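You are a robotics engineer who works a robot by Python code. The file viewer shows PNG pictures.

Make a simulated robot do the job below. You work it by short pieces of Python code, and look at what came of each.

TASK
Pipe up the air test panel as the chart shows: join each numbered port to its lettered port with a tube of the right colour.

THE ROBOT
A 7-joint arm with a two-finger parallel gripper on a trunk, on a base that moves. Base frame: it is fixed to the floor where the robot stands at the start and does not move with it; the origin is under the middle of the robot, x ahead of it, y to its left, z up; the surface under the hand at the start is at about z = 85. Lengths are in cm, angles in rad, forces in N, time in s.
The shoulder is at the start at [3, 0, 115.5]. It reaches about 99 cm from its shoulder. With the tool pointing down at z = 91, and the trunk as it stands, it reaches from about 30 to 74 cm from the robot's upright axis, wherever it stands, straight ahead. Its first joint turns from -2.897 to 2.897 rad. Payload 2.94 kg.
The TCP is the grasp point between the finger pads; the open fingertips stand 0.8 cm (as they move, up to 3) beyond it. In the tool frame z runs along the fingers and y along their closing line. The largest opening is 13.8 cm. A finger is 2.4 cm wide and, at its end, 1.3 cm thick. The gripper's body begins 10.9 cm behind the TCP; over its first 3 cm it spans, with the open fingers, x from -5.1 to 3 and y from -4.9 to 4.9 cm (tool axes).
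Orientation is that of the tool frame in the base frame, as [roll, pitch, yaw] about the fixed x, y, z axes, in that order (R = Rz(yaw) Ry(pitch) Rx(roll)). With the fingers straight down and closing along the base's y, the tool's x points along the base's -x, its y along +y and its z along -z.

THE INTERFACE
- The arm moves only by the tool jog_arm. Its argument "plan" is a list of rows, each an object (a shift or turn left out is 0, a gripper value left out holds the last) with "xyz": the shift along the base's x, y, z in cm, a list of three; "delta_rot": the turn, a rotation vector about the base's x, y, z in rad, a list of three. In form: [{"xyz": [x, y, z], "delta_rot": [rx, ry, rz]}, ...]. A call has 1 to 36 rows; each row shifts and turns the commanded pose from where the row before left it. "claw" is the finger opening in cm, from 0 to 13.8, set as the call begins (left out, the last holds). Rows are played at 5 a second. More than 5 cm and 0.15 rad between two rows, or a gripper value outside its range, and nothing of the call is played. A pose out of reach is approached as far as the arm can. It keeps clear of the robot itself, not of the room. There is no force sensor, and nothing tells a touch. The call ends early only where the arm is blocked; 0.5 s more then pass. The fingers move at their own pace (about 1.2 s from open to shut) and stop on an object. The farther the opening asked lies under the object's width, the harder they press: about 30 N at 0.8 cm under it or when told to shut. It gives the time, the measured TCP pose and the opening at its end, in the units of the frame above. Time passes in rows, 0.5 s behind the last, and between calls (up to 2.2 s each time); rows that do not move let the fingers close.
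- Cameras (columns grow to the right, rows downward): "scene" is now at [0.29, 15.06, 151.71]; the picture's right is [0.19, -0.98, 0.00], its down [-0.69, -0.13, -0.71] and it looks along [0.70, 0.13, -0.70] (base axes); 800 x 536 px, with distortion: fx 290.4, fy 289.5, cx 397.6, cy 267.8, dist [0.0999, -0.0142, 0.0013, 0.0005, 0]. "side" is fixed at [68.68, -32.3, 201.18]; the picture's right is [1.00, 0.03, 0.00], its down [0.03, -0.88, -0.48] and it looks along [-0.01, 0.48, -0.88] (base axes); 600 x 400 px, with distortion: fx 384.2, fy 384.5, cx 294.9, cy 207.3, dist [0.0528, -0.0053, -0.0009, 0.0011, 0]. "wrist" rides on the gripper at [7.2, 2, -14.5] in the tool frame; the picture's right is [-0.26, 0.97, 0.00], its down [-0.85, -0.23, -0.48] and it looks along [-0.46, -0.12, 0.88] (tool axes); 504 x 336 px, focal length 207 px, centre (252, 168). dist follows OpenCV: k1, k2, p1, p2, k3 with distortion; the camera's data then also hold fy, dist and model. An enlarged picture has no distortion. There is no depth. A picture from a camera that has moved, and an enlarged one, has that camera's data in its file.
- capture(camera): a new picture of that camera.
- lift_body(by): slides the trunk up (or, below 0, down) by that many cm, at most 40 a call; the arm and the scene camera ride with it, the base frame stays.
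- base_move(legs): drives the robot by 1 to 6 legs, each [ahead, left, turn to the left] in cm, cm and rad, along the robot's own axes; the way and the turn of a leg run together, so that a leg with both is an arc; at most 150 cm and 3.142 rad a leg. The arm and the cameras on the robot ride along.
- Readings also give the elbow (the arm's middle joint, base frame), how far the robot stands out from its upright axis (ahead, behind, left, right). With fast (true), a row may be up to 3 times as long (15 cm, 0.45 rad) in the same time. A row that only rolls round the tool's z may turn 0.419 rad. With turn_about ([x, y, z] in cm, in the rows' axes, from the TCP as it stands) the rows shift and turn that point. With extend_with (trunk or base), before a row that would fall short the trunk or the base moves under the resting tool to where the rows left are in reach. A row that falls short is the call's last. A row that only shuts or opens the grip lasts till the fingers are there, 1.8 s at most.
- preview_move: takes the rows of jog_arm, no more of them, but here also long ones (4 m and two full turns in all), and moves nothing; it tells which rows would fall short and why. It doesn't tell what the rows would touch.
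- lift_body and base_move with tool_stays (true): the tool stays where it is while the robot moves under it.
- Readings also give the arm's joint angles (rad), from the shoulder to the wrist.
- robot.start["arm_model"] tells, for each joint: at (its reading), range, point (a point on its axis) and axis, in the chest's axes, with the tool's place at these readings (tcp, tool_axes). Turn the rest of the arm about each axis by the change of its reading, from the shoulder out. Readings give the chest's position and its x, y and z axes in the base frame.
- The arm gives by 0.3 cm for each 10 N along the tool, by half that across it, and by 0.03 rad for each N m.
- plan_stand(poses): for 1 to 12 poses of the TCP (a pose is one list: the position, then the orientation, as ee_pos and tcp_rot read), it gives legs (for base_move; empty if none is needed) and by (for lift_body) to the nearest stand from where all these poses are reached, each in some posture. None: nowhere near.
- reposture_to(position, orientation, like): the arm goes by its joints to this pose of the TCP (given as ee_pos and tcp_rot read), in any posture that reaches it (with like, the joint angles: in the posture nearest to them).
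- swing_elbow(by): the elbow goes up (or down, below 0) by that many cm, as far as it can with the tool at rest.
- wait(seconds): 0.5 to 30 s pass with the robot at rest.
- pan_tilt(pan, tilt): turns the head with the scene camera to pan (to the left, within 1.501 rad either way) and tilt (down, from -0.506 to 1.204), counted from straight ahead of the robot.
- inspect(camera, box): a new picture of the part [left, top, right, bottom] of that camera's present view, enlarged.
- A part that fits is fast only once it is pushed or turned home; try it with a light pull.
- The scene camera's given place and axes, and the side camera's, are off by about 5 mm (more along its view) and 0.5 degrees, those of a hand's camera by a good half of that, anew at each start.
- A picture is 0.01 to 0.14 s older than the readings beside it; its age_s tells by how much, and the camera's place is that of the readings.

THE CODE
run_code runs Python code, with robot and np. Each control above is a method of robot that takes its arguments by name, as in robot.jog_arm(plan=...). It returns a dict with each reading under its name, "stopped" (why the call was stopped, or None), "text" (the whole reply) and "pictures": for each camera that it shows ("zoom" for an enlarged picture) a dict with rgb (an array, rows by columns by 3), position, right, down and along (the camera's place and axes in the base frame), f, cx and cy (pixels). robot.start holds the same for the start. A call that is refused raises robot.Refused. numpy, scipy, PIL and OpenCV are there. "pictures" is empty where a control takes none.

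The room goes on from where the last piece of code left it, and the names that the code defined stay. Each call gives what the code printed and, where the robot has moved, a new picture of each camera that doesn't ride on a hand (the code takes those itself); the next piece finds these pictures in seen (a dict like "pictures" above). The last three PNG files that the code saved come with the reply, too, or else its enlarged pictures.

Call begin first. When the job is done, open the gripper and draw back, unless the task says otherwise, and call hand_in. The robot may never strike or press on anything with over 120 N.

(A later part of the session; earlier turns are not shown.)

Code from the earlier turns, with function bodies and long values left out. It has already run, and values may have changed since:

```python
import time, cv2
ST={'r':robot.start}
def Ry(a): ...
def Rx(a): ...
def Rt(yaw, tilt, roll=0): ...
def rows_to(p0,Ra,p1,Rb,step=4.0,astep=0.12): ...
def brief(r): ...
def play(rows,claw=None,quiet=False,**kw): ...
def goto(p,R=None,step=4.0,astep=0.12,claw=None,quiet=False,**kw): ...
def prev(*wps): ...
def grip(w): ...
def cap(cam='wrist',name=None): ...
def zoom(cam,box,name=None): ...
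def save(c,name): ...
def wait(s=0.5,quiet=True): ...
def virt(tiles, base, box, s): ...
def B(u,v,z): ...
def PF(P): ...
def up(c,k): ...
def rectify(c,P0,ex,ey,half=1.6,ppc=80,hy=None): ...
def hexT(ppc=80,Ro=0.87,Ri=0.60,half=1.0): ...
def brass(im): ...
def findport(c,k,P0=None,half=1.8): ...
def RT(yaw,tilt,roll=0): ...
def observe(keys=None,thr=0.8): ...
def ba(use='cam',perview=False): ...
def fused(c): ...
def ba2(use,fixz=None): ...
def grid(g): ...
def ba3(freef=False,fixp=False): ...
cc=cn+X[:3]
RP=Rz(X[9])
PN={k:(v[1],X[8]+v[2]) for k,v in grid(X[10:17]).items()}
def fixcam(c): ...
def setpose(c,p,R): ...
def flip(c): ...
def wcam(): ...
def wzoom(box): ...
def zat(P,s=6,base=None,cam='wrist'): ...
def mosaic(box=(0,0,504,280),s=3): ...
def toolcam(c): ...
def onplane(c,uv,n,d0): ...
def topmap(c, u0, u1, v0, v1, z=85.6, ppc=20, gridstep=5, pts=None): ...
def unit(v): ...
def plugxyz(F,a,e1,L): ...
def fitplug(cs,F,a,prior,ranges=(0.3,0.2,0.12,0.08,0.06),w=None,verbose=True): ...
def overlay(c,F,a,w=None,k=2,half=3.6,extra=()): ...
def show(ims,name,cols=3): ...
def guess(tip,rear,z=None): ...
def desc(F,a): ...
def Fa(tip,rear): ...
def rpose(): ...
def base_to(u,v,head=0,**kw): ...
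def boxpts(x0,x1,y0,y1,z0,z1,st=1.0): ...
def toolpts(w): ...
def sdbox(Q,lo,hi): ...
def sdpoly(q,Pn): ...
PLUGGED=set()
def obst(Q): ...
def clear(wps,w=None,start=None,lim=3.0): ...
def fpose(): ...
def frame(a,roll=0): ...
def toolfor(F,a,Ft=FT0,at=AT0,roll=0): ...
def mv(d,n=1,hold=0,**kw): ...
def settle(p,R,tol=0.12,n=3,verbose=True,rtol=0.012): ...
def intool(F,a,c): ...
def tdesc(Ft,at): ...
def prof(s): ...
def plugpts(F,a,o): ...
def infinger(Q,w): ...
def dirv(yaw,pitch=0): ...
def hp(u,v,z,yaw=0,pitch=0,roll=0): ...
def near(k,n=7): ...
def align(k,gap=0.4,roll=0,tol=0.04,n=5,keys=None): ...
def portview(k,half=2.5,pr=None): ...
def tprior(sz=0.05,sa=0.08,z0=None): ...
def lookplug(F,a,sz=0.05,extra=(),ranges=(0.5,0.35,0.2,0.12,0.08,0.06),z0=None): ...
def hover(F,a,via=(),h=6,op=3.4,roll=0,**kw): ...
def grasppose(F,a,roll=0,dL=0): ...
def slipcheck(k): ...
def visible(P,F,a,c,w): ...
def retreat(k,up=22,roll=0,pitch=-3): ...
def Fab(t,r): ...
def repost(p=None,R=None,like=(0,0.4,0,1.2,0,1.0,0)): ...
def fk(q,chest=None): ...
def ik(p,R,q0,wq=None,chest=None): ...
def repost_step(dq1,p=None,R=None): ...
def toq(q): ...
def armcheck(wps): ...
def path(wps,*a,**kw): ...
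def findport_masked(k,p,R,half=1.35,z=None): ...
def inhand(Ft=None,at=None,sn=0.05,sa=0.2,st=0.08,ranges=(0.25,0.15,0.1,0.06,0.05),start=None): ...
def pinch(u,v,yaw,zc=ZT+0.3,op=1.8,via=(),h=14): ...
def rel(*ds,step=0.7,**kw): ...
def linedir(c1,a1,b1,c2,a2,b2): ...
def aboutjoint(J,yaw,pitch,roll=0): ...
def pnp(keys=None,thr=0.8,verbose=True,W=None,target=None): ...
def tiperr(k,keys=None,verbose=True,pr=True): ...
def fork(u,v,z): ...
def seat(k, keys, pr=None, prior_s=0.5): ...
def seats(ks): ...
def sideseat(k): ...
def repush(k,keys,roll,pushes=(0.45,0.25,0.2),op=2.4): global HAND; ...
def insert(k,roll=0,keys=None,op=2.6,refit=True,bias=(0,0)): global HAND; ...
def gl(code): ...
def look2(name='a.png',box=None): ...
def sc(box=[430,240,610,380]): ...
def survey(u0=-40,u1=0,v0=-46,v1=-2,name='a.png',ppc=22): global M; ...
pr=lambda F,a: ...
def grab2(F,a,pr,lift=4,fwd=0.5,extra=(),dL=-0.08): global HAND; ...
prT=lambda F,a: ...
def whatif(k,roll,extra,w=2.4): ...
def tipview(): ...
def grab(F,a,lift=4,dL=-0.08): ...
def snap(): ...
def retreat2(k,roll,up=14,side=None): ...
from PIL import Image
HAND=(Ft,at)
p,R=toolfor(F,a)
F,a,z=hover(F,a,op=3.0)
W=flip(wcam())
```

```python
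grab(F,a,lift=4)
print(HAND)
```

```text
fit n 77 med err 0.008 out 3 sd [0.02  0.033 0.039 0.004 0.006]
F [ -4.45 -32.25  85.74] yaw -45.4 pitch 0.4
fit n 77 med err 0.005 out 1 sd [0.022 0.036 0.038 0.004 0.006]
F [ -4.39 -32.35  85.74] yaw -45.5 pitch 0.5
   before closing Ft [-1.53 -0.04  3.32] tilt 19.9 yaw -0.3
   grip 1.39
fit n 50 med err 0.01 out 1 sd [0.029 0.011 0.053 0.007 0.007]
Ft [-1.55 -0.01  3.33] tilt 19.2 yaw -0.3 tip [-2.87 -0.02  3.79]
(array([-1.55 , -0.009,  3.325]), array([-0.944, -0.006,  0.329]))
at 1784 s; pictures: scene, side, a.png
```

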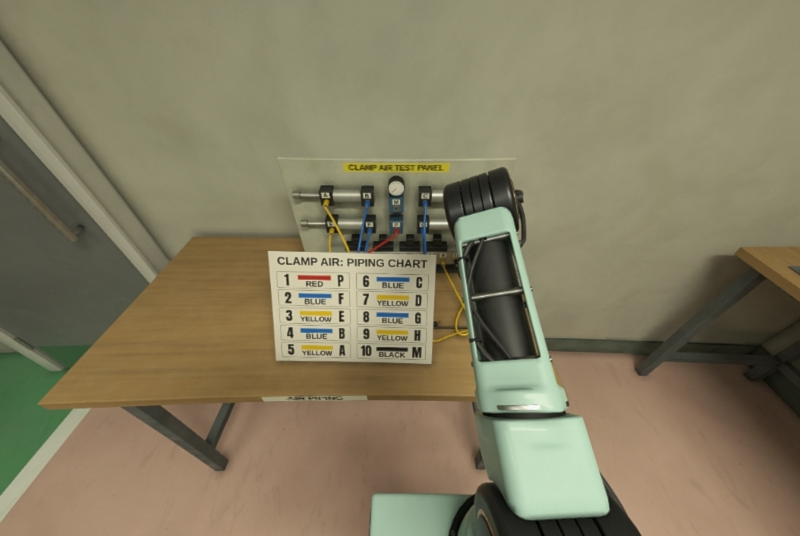

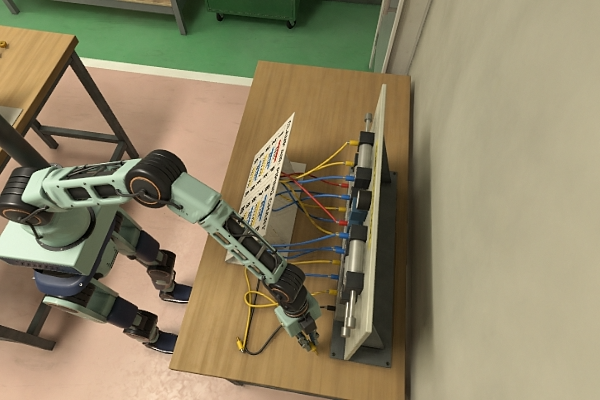

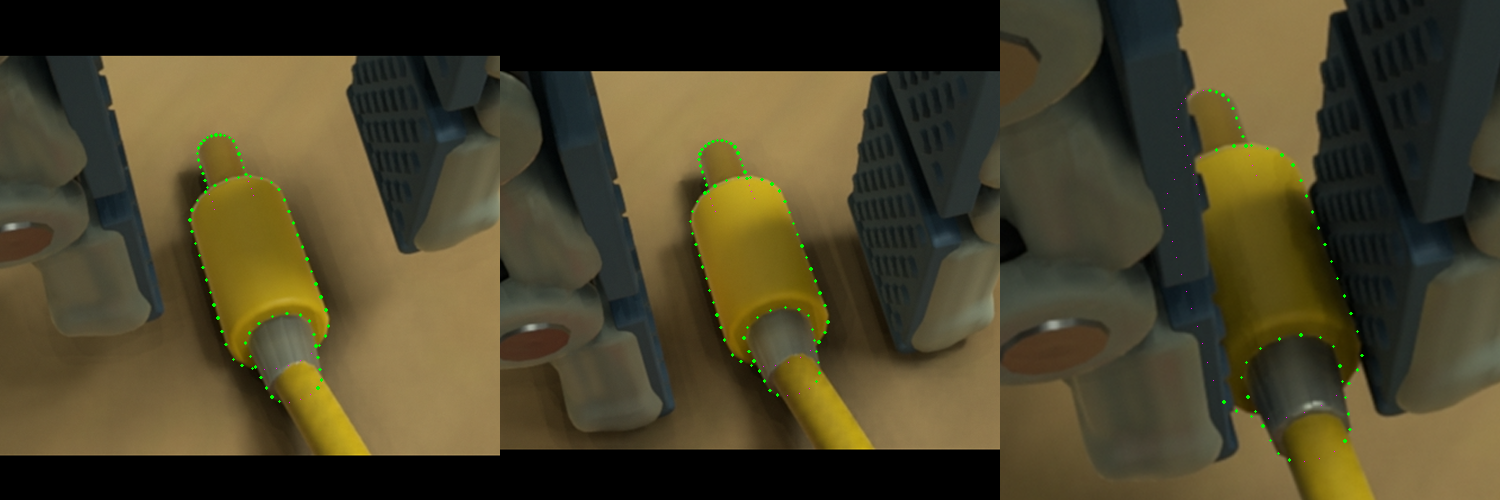

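```python
o=[]
path([hp(-6,-32,95,-40,0,0)],step=1.5,quiet=True,check=0.5); snap(); o.append(cv2.resize(sc([410,220,560,360]),(450,297)))
path([hp(-7,-30,101,-25,0,0)],step=1.5,quiet=True,check=0.5); snap(); o.append(cv2.resize(sc([410,220,560,360]),(450,297)))
W=flip(wcam()); o.append(cv2.resize(W['rgb'],(450,300)))
show(o,'a.png',cols=2)
```

```text
clear: {}
clear: {}
at 1786 s; pictures: scene, side, a.png
```

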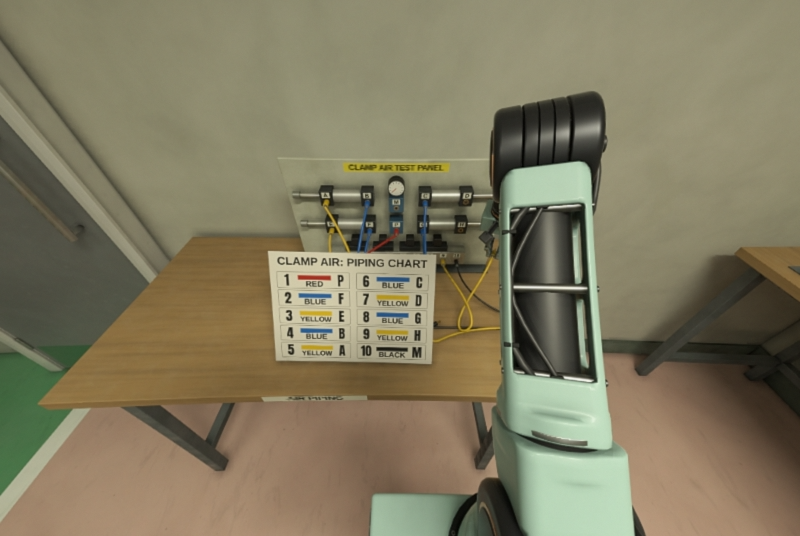

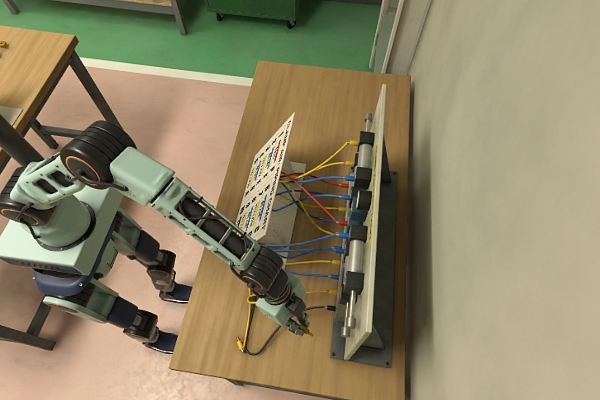

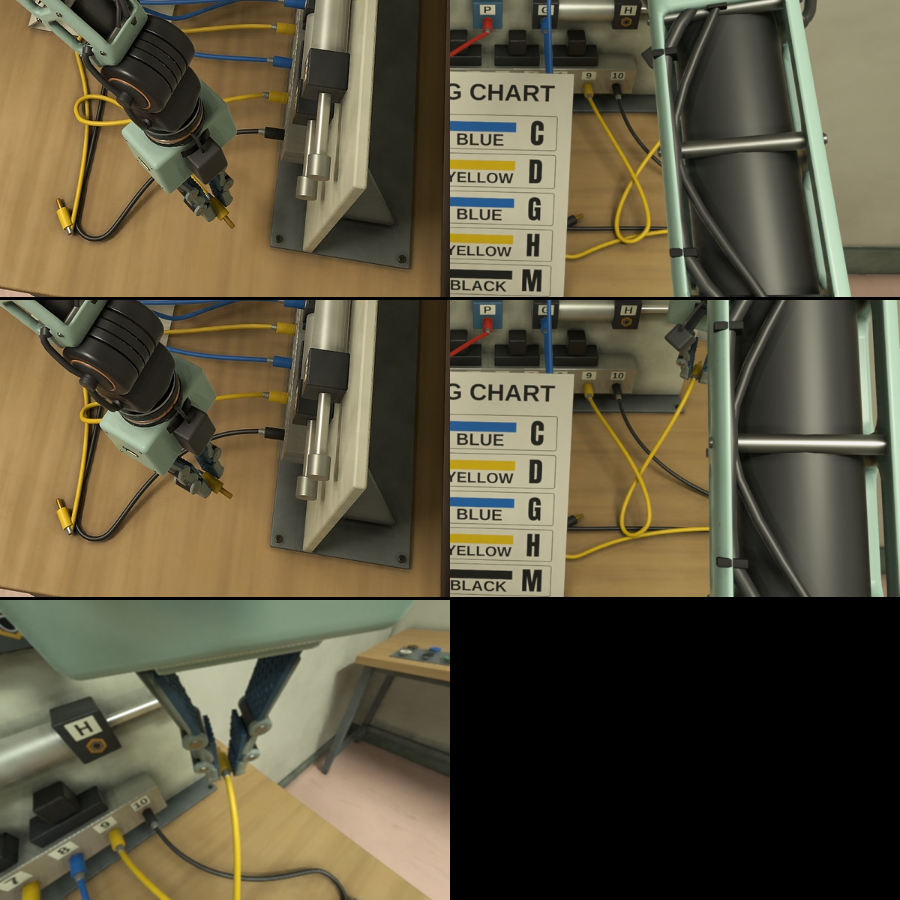

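```python
o=[]
path([hp(-6,-25,105,-10,0,0)],step=1.5,quiet=True,check=0.5); snap(); o.append(cv2.resize(sc([410,220,560,360]),(450,297)))
path([hp(-4,-20.5,104.5,0,0,5)],step=1.5,quiet=True,check=0.5); wait(0.5); snap(); o.append(cv2.resize(sc([410,220,560,360]),(450,297)))
W=flip(wcam()); o.append(cv2.resize(W['rgb'],(450,300)))
show(o,'a.png',cols=2)
Image.fromarray(zoom('scene',[420,250,520,350])['rgb']).save('b.png')
```

```text
clear: {}
clear: {}
at 1790 s; pictures: scene, side, a.png, b.png
```

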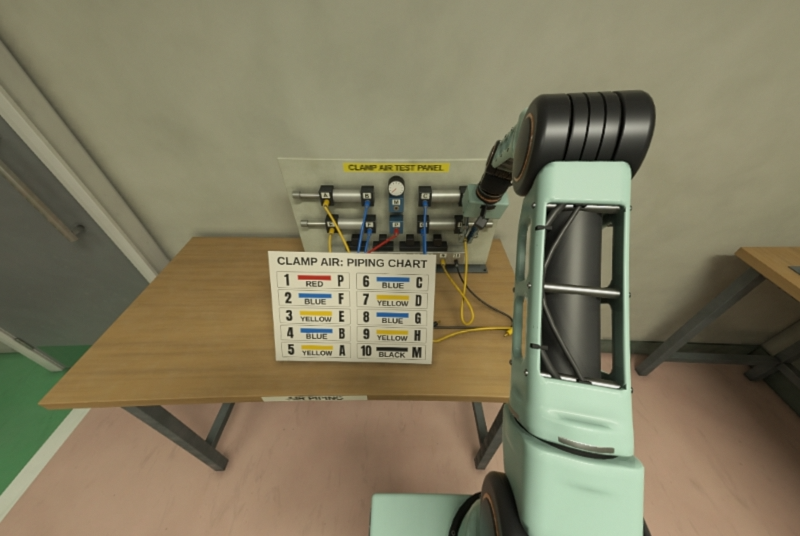

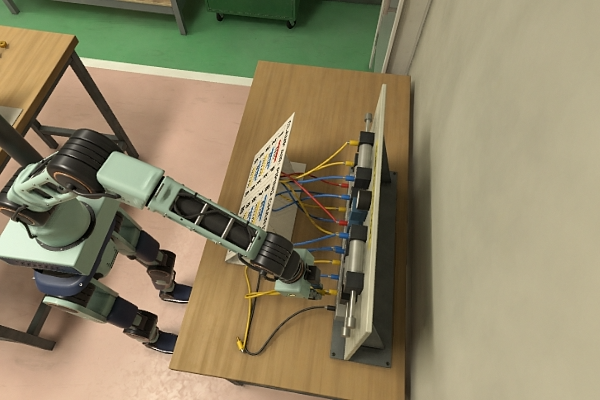

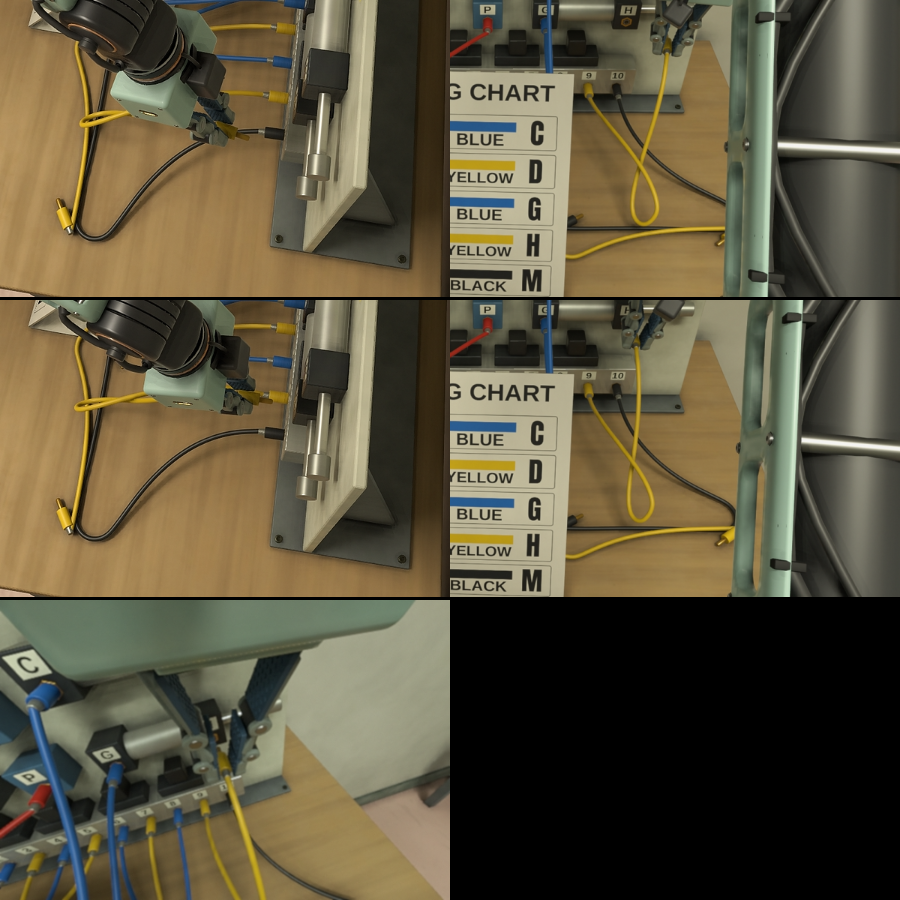

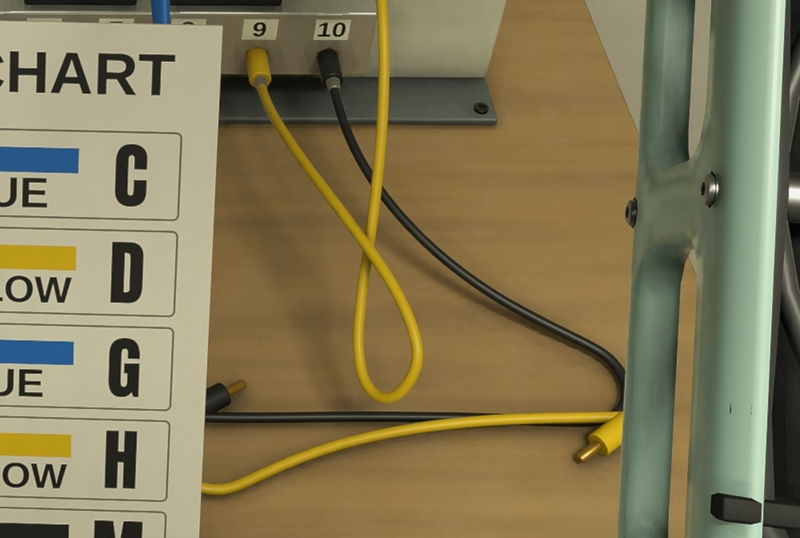

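```python
o=[]
def sc2(): o.append(cv2.resize(zoom('scene',[410,220,560,350])['rgb'],(450,302),interpolation=cv2.INTER_AREA))
path([hp(-7,-22,110,0,10,0)],step=1.5,quiet=True,check=0.5); snap(); sc2()
path([hp(-8,-22,116,0,20,0)],step=1.5,quiet=True,check=0.5); wait(0.5); snap(); sc2()
show(o,'a.png',cols=2)
```

```text
clear: {}
clear: {}
at 1793 s; pictures: scene, side, a.png
```

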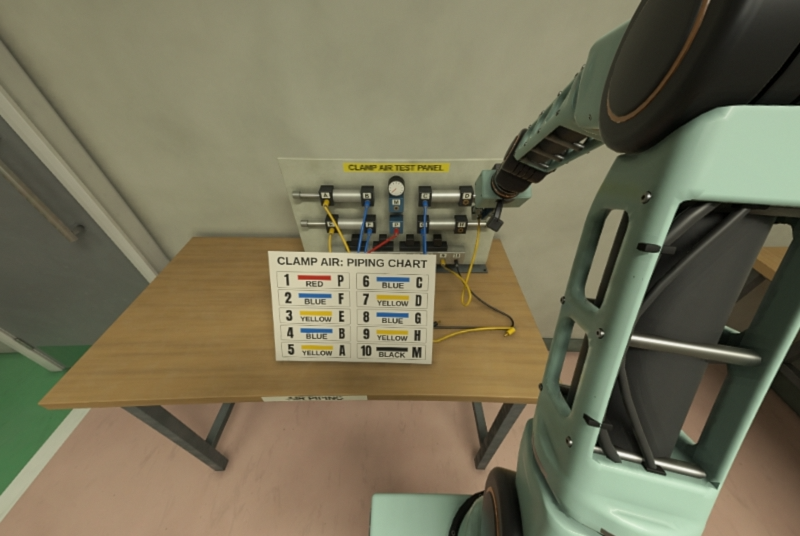

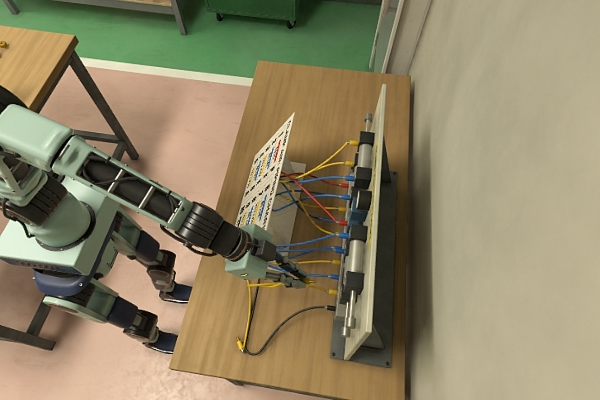

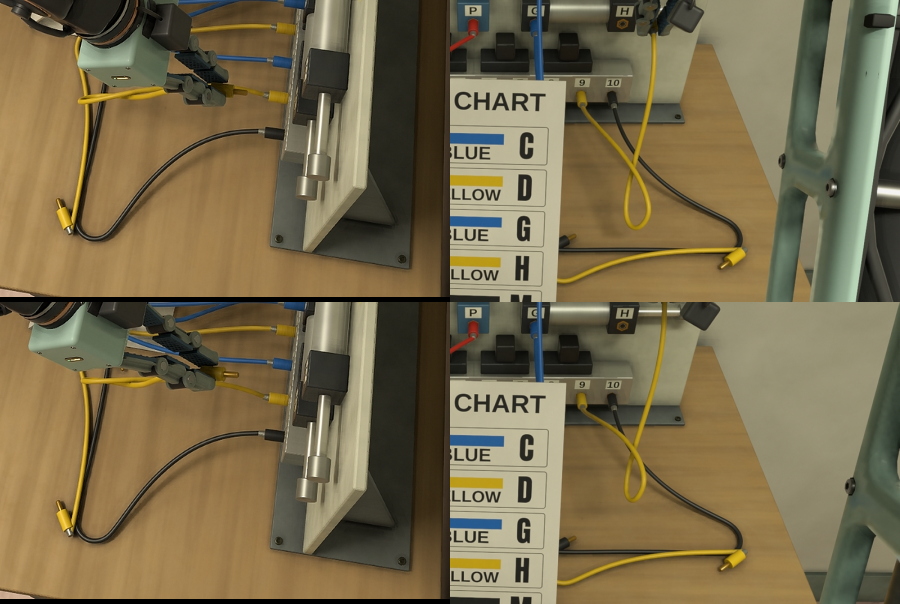

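```python
o=[]
path([hp(-7,-22,110,0,10,0),hp(-4,-20.5,104.5,0,0,5),hp(-2.3,-20.5,104.1,0,0,5)],step=1.5,quiet=True,check=0.5); wait(0.5); snap(); sc2()
Ft,at,z=inhand(*ST['prior'],start=HAND); HAND=(Ft,at)
o.append(cv2.resize(overlay(z,Ft,at,half=2.5),(302,302)))
show(o,'a.png',cols=3)
whatif('H',5,[])
```

```text
clear: {}
fit n 50 med err 0.013 out 1 sd [0.028 0.011 0.052 0.007 0.007]
Ft [-1.58 -0.03  3.3 ] tilt 17.9 yaw -0.7 tip [-2.91 -0.04  3.73]
H 5 [] clear: {'tip-panel': (0.24, 0), 'fing2-panel': (0.88, 0), 'body-panel': (1.33, 0)}
at 1797 s; pictures: scene, side, a.png
```

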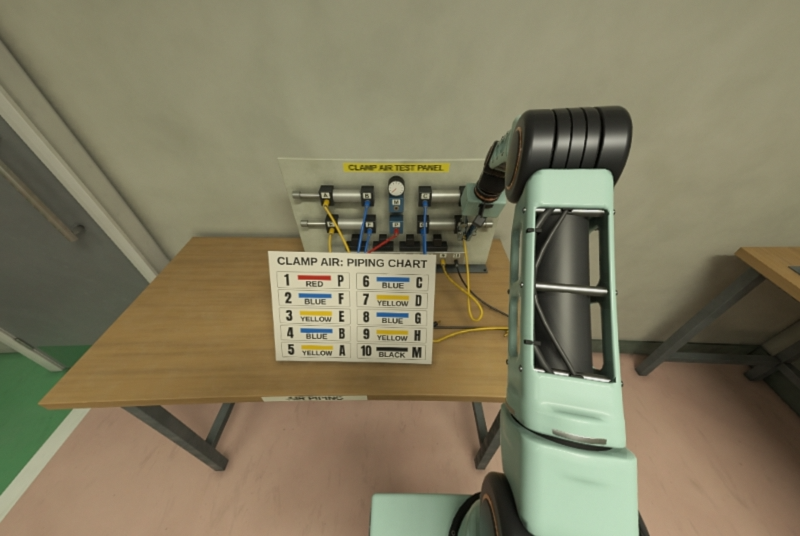

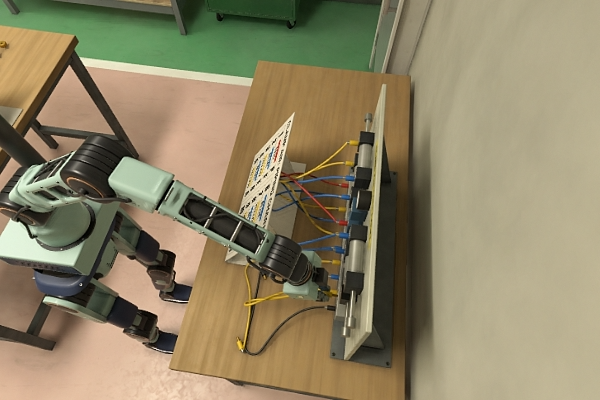

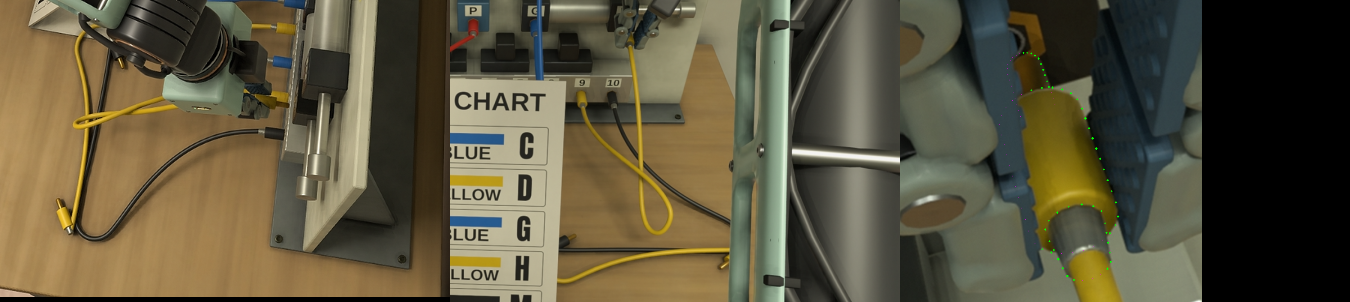

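```python
insert('H',5,keys=['D'],op=2.4)
```

```text
fit n 50 med err 0.013 out 1 sd [0.028 0.011 0.052 0.007 0.007]
Ft [-1.58 -0.02  3.29] tilt 17.9 yaw -0.6 tip [-2.91 -0.04  3.72]
  tip [-0.41  0.03 -0.02] y0.1 p-0.2 n 1 tries 1 port seen at [ 0. -0. -0.] 0.97
  tip [-0.2   0.09  0.03] y0.2 p-0.2 n 1   lag 0.09
  tip [-0.14  0.17  0.01] y0.2 p-0.6 n 1   lag 0.33
  tip [-0.03  0.07 -0.16] y0.4 p-1.1 n 1   lag 0.52
slip 0.016209388179878423
Traceback (most recent call last):
  File "code236", line 1, in <module>
    insert('H',5,keys=['D'],op=2.4)
    ~~~~~~^^^^^^^^^^^^^^^^^^^^^^^^^
  File "code99", line 20, in insert
    if e[0]+sl<0.22 or abs(sl)>0.14: print('slip',sl); mv((-0.4-cmd,0,0),2,1); show(o,'a.png'); raise RuntimeError('did not enter')
                                                                                                ^^^^^^^^^^^^^^^^^^^^^^^^^^^^^^^^^^^
RuntimeError: did not enter
at 1801 s; pictures: scene, side, a.png
```

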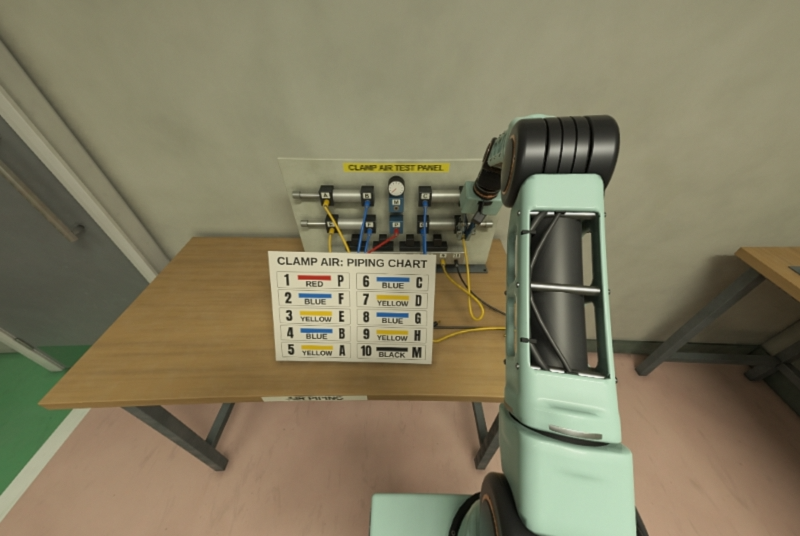

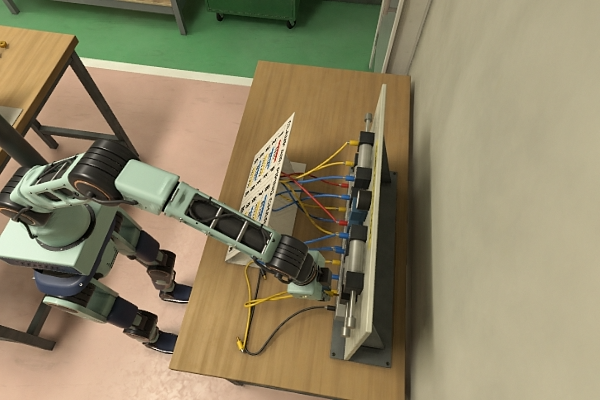

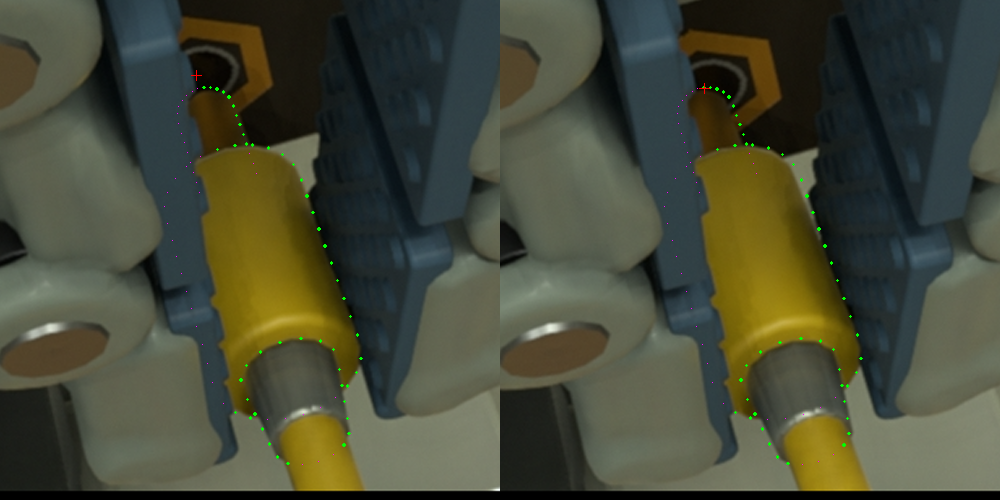

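```python
e,p,R=tiperr('H',['D'],True)
F=p+R@HAND[0]; a=R@HAND[1]
zs=zat(F,14,cam='side')
im=rectify(zs,B(-1.5,*PN['H']),RP[:,0],-RP[:,1],3.5,100,2.0)
W=wcam(); z=zat(W['p']+W['R']@(HAND[0]+0.5*HAND[1]),12,W)
show([im,z['rgb']],'a.png'); save(zs,'b.png')
```

```text
pnp ['H'] d(uvz) [-0.006 -0.024 -0.006] rms 0.03
  tip [-0.36 -0.05 -0.15] y0.1 p-0.3 n 1def findport_masked(k,p,R,half=1.35,z=None):
    if z is None:
        W=wcam(); z=zat(W['p']+W['R']@(HAND[0]+1.0*HAND[1]),6,W)
    setpose(z,p,R); P0=B(0,*PN[k]); ex=-RP[:,1]; ey=np.array([0,0,-1.]); im=rectify(z,P0,ex,ey,half); n=im.shape[0]
    g=np.linspace(-half,half,n)[::4]; gx,gy=np.meshgrid(g,g); P=(P0+gx[...,None]*ex+gy[...,None]*ey).reshape(-1,3)
    d=z['position']-P; d/=np.linalg.norm(d,axis=1)[:,None]; Q=P[:,None]+np.arange(0,12,0.08)[None,:,None]*d[:,None]; Q=(Q-p)@R
    s=(Q-HAND[0])@HAND[1]; r=np.linalg.norm(Q-HAND[0]-s[...,None]*HAND[1],axis=2)
    hid=((r<prof(s)+0.03)&(prof(s)>0)).any(1)|infinger(Q,1.3).any(1)
    m=cv2.resize((~hid).reshape(gx.shape).astype(np.uint8),(n,n),interpolation=cv2.INTER_NEAREST); m=cv2.erode(m,np.ones((7,7),np.uint8)).astype(np.float32)
    f=im.astype(np.float32); fb=brass(im); T=hexT(); h=T.shape[0]; best=[]
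at 1801 s; pictures: a.png, b.png
```

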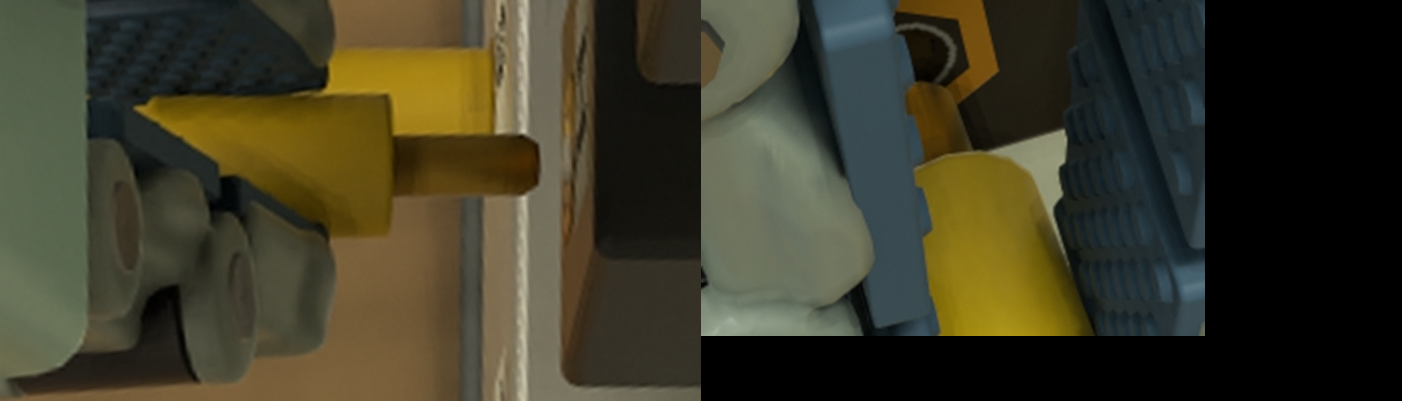

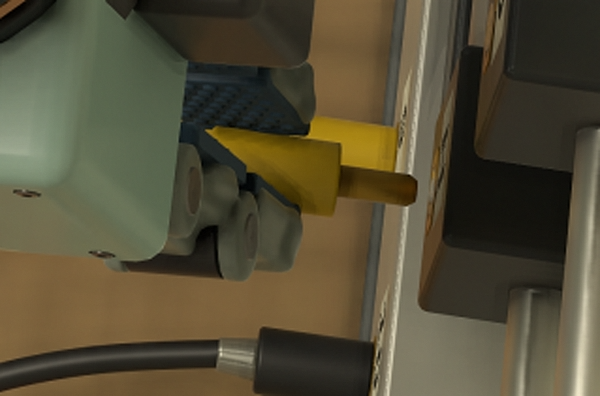

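```python
at=unit(np.array([-0.944,-0.004,0.329])); tip=np.array([-2.87,-0.025,3.79]); ry=unit(tip-cc) if np.linalg.norm(cc-np.array([7.2,2,-14.5]))<1.5 else None
print(cc,ry)
tip=tip+0.07*ry; HAND=(tip-1.4*at,at); print(HAND)
show([portview('H')],'b.png')
insert('H',5,keys=['D'],op=2.4,refit=False)
```

```text
[  7.332   1.908 -14.653] [-0.482 -0.091  0.871]
(array([-1.582, -0.026,  3.39 ]), array([-0.944, -0.004,  0.329]))
  tip [-0.27  0.04 -0.01] y0.1 p-0.0 n 1 tries 5 port seen at [ 0. -0. -0.] 0.97
  tip [ 0.14 -0.02 -0.08] y0.1 p-0.0 n 0   lag -0.11
  tip [ 0.33 -0.07 -0.06] y0.0 p0.0 n 0   lag -0.01
  tip [ 0.75 -0.02  0.02] y-0.0 p-0.4 n 0   lag 0.35 slip 0.06
  tip [ 0.96  0.01 -0.19] y0.1 p-0.7 n 0   lag 0.59 slip 0.06
  tip [ 1.34  0.02 -0.18] y-0.1 p-1.0 n 0   lag 0.56 slip 0.02
  tip [ 1.47  0.02 -0.05] y-0.1 p-1.1 n 0   lag 0.68 slip 0.05
  tip [ 1.47  0.02 -0.05] y-0.1 p-1.1 n 0   lag 0.80 slip 0.06
  tip [ 1.36  0.03 -0.  ] y-0.2 p-0.0 n 0   pull test: moved -0.11
Traceback (most recent call last):
  File "code238", line 5, in <module>
    insert('H',5,keys=['D'],op=2.4,refit=False)
    ~~~~~~^^^^^^^^^^^^^^^^^^^^^^^^^^^^^^^^^^^^^
  File "code99", line 29, in insert
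    if e[0]<home-0.09: show(o+[portview(k,pr=(p,R))],'a.png'); raise RuntimeError('came out')
                                                               ^^^^^^^^^^^^^^^^^^^^^^^^^^^^^^
RuntimeError: came out
at 1810 s; pictures: scene, side, b.png, a.png
```

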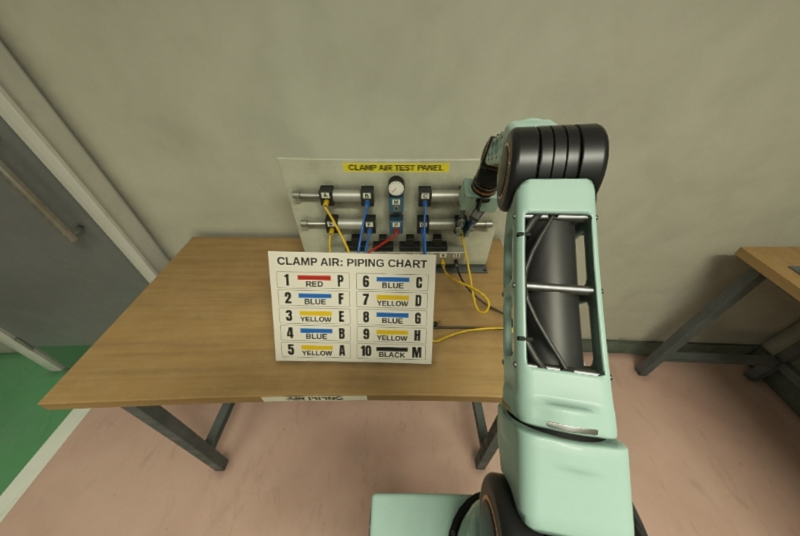

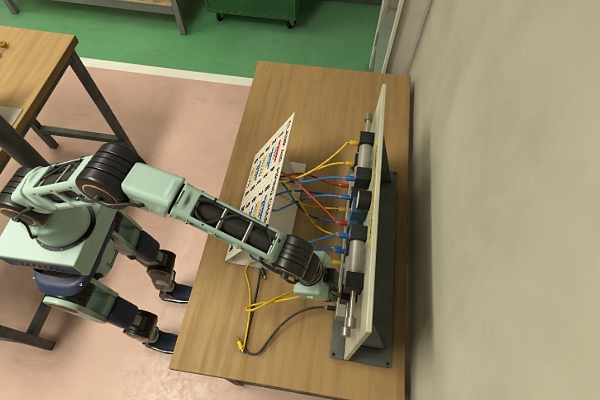

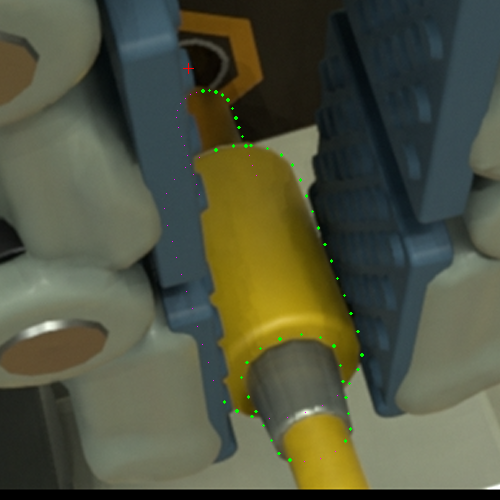

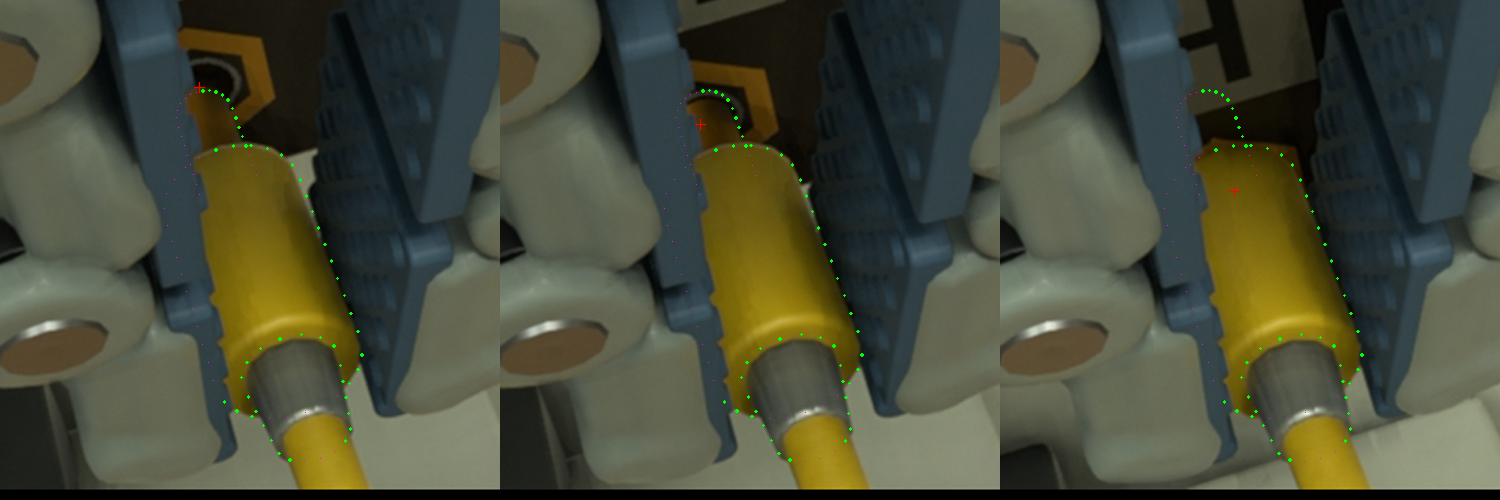

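```python
def sidev(k): 
    zs=zat(B(-1,*PN[k]),14,cam='side'); return rectify(zs,B(-1.0,*PN[k]),RP[:,0],-RP[:,1],2.0,110,1.3)
o=[sidev('H')]; e,p,R=tiperr('H',['D'],False); print()
mv((0.75,0,0),3,1); e,p,R=tiperr('H',['D'],False); print(); o.append(sidev('H'))
mv((-0.75,0,0),3,1); e,p,R=tiperr('H',['D'],False); print(); o.append(sidev('H'))
mv((-0.3,0,0),2,1); e,p,R=tiperr('H',['D'],False); print(' slip',slipcheck('H')); o.append(sidev('H'))
mv((0.3,0,0),2,1); e,p,R=tiperr('H',['D'],False); print(); o.append(sidev('H'))
show(o,'a.png',cols=3)
```

```text
tip [ 1.36  0.03 -0.  ] y-0.3 p-0.1 n 0
  tip [ 1.46  0.08 -0.02] y-0.2 p-0.8 n 0
  tip [ 1.44 -0.   -0.01] y-0.2 p-0.3 n 0
  tip [1.45 0.06 0.08] y-0.3 p0.2 n 0 slip 0.05357981437786032
  tip [ 1.46 -0.01  0.03] y-0.2 p0.0 n 0
at 1813 s; pictures: scene, side, a.png
```

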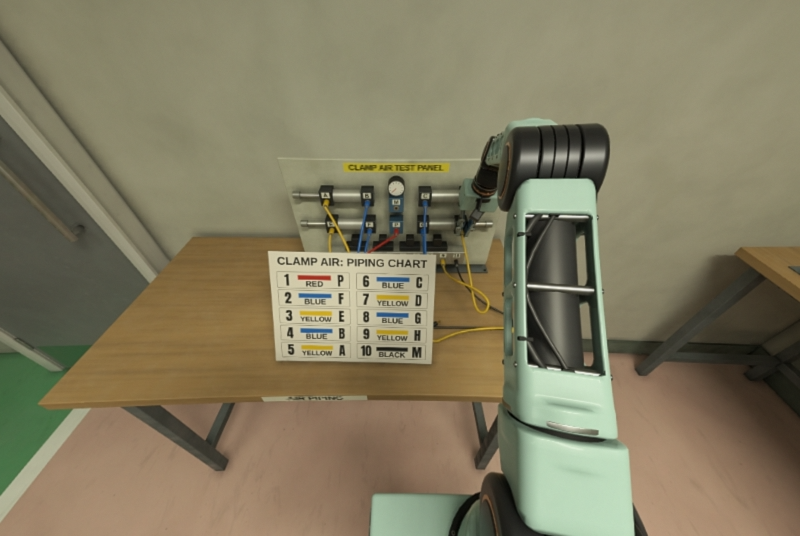

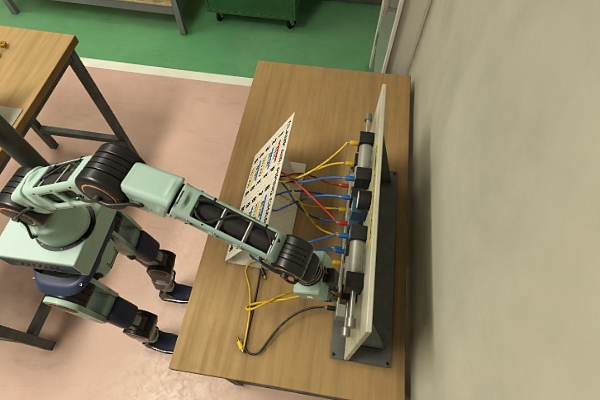

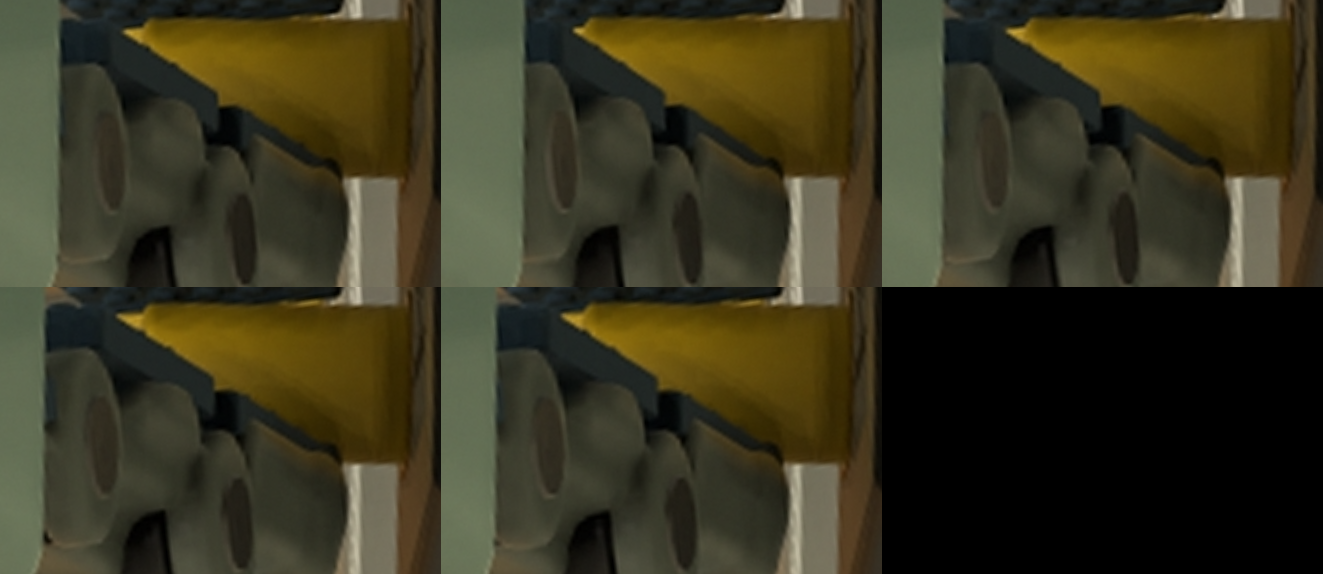

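```python
play([{'xyz':[0,0,0]}],claw=2.4,quiet=True); PLUGGED.add('H'); F,a,z=seat('H',['D']); im=overlay(z,F,a,half=2.5)
retreat('H',up=9,roll=5)
path([(B(-14,-31,116),RT(0,0)),(B(-24,-29,110),RT(0,0))],quiet=True,check=0.5)
grip(13.8); wait(0.5)
survey(-44,-2,-46,-2)
show([im,zoom('side',[220,250,380,380])['rgb']],'b.png')
```

```text
seat H F [  0.16 -20.5  103.98] yaw -0.0 pitch 4.1
clear: {}
clear: {}
t 1819.0 p [54.03, -10.17, 110.04] rot [3.14, -0.001, 3.021] g 13.76 q [0.182, 0.525, -0.162, 1.602, 0.096, 1.023, -0.37] el [25.98, 4.44, 152.61]
at 1820 s; pictures: scene, side, a.png, b.png
```

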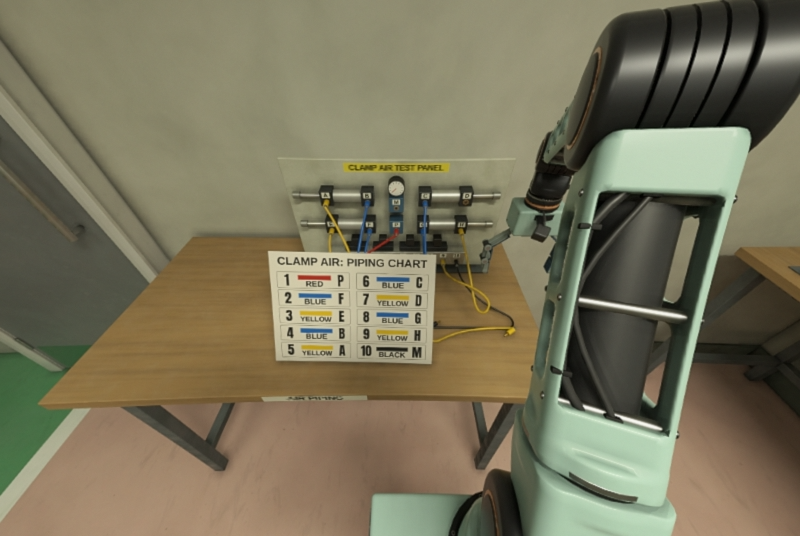

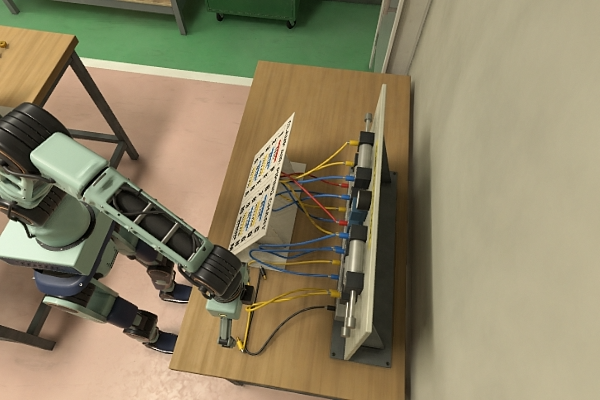

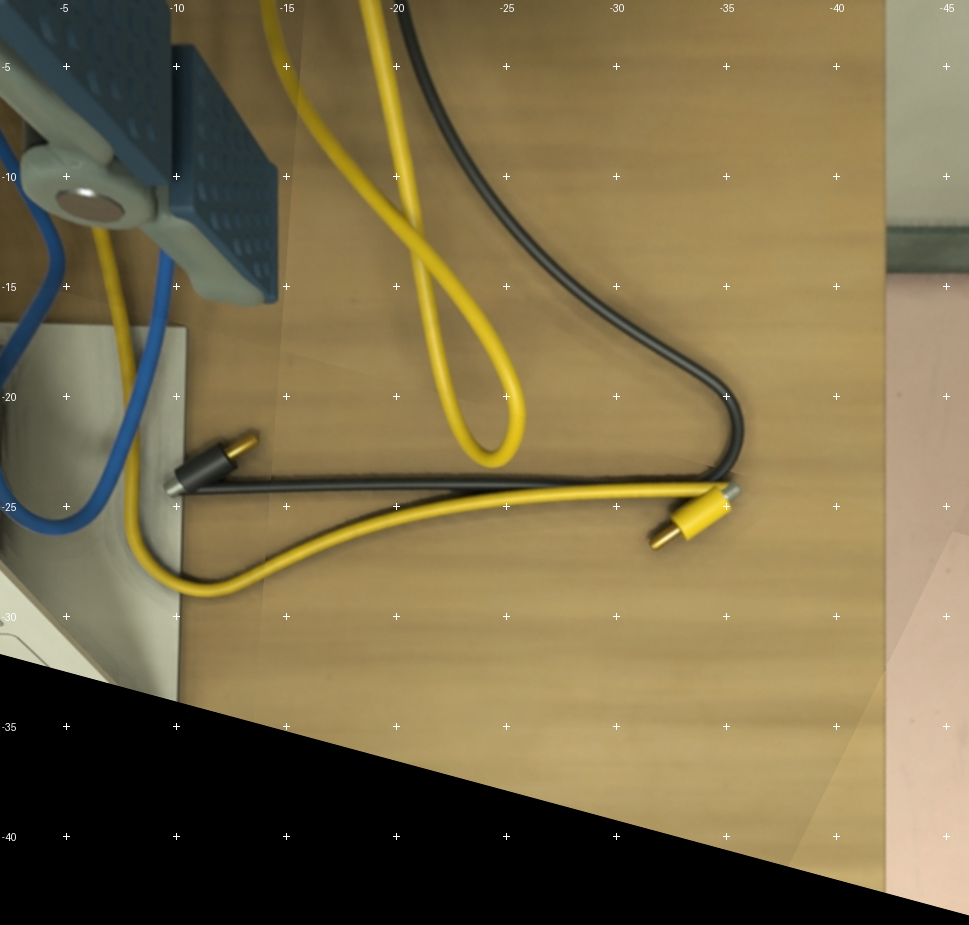

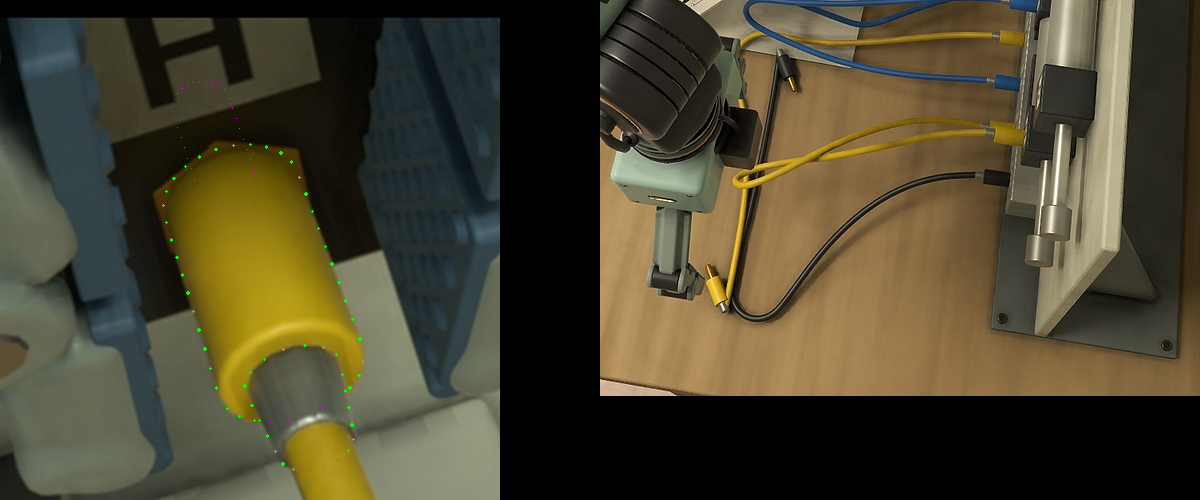

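```python
F,a=Fa((-26.8,-31.7),(-24.5,-35.1)); print(desc(F,a))
grip(1.8)
P=PF(F+1.45*a)
p,R=pinch(P[0],P[1],-56,op=1.8,h=10)
F,a,z=lookplug(F,a)
W=flip(wcam())
show([overlay(z,F,a),cv2.resize(W['rgb'],(756,504))],'a.png')
```

```text
F [-26.15 -32.65  85.74] yaw 124.1 pitch 0.0
t 1820.9 p [54.03, -10.17, 110.05] rot [3.14, -0.001, 3.021] g 1.75 q [0.182, 0.525, -0.162, 1.602, 0.096, 1.023, -0.37] el [25.98, 4.44, 152.61]  
clear: {}
fit n 52 med err 0.004 out 0 sd [0.008 0.021 0.048 0.009 0.019]
   F [-26.09 -32.66  85.73] yaw 125.2 pitch -8.5
at 1824 s; pictures: scene, side, a.png
```

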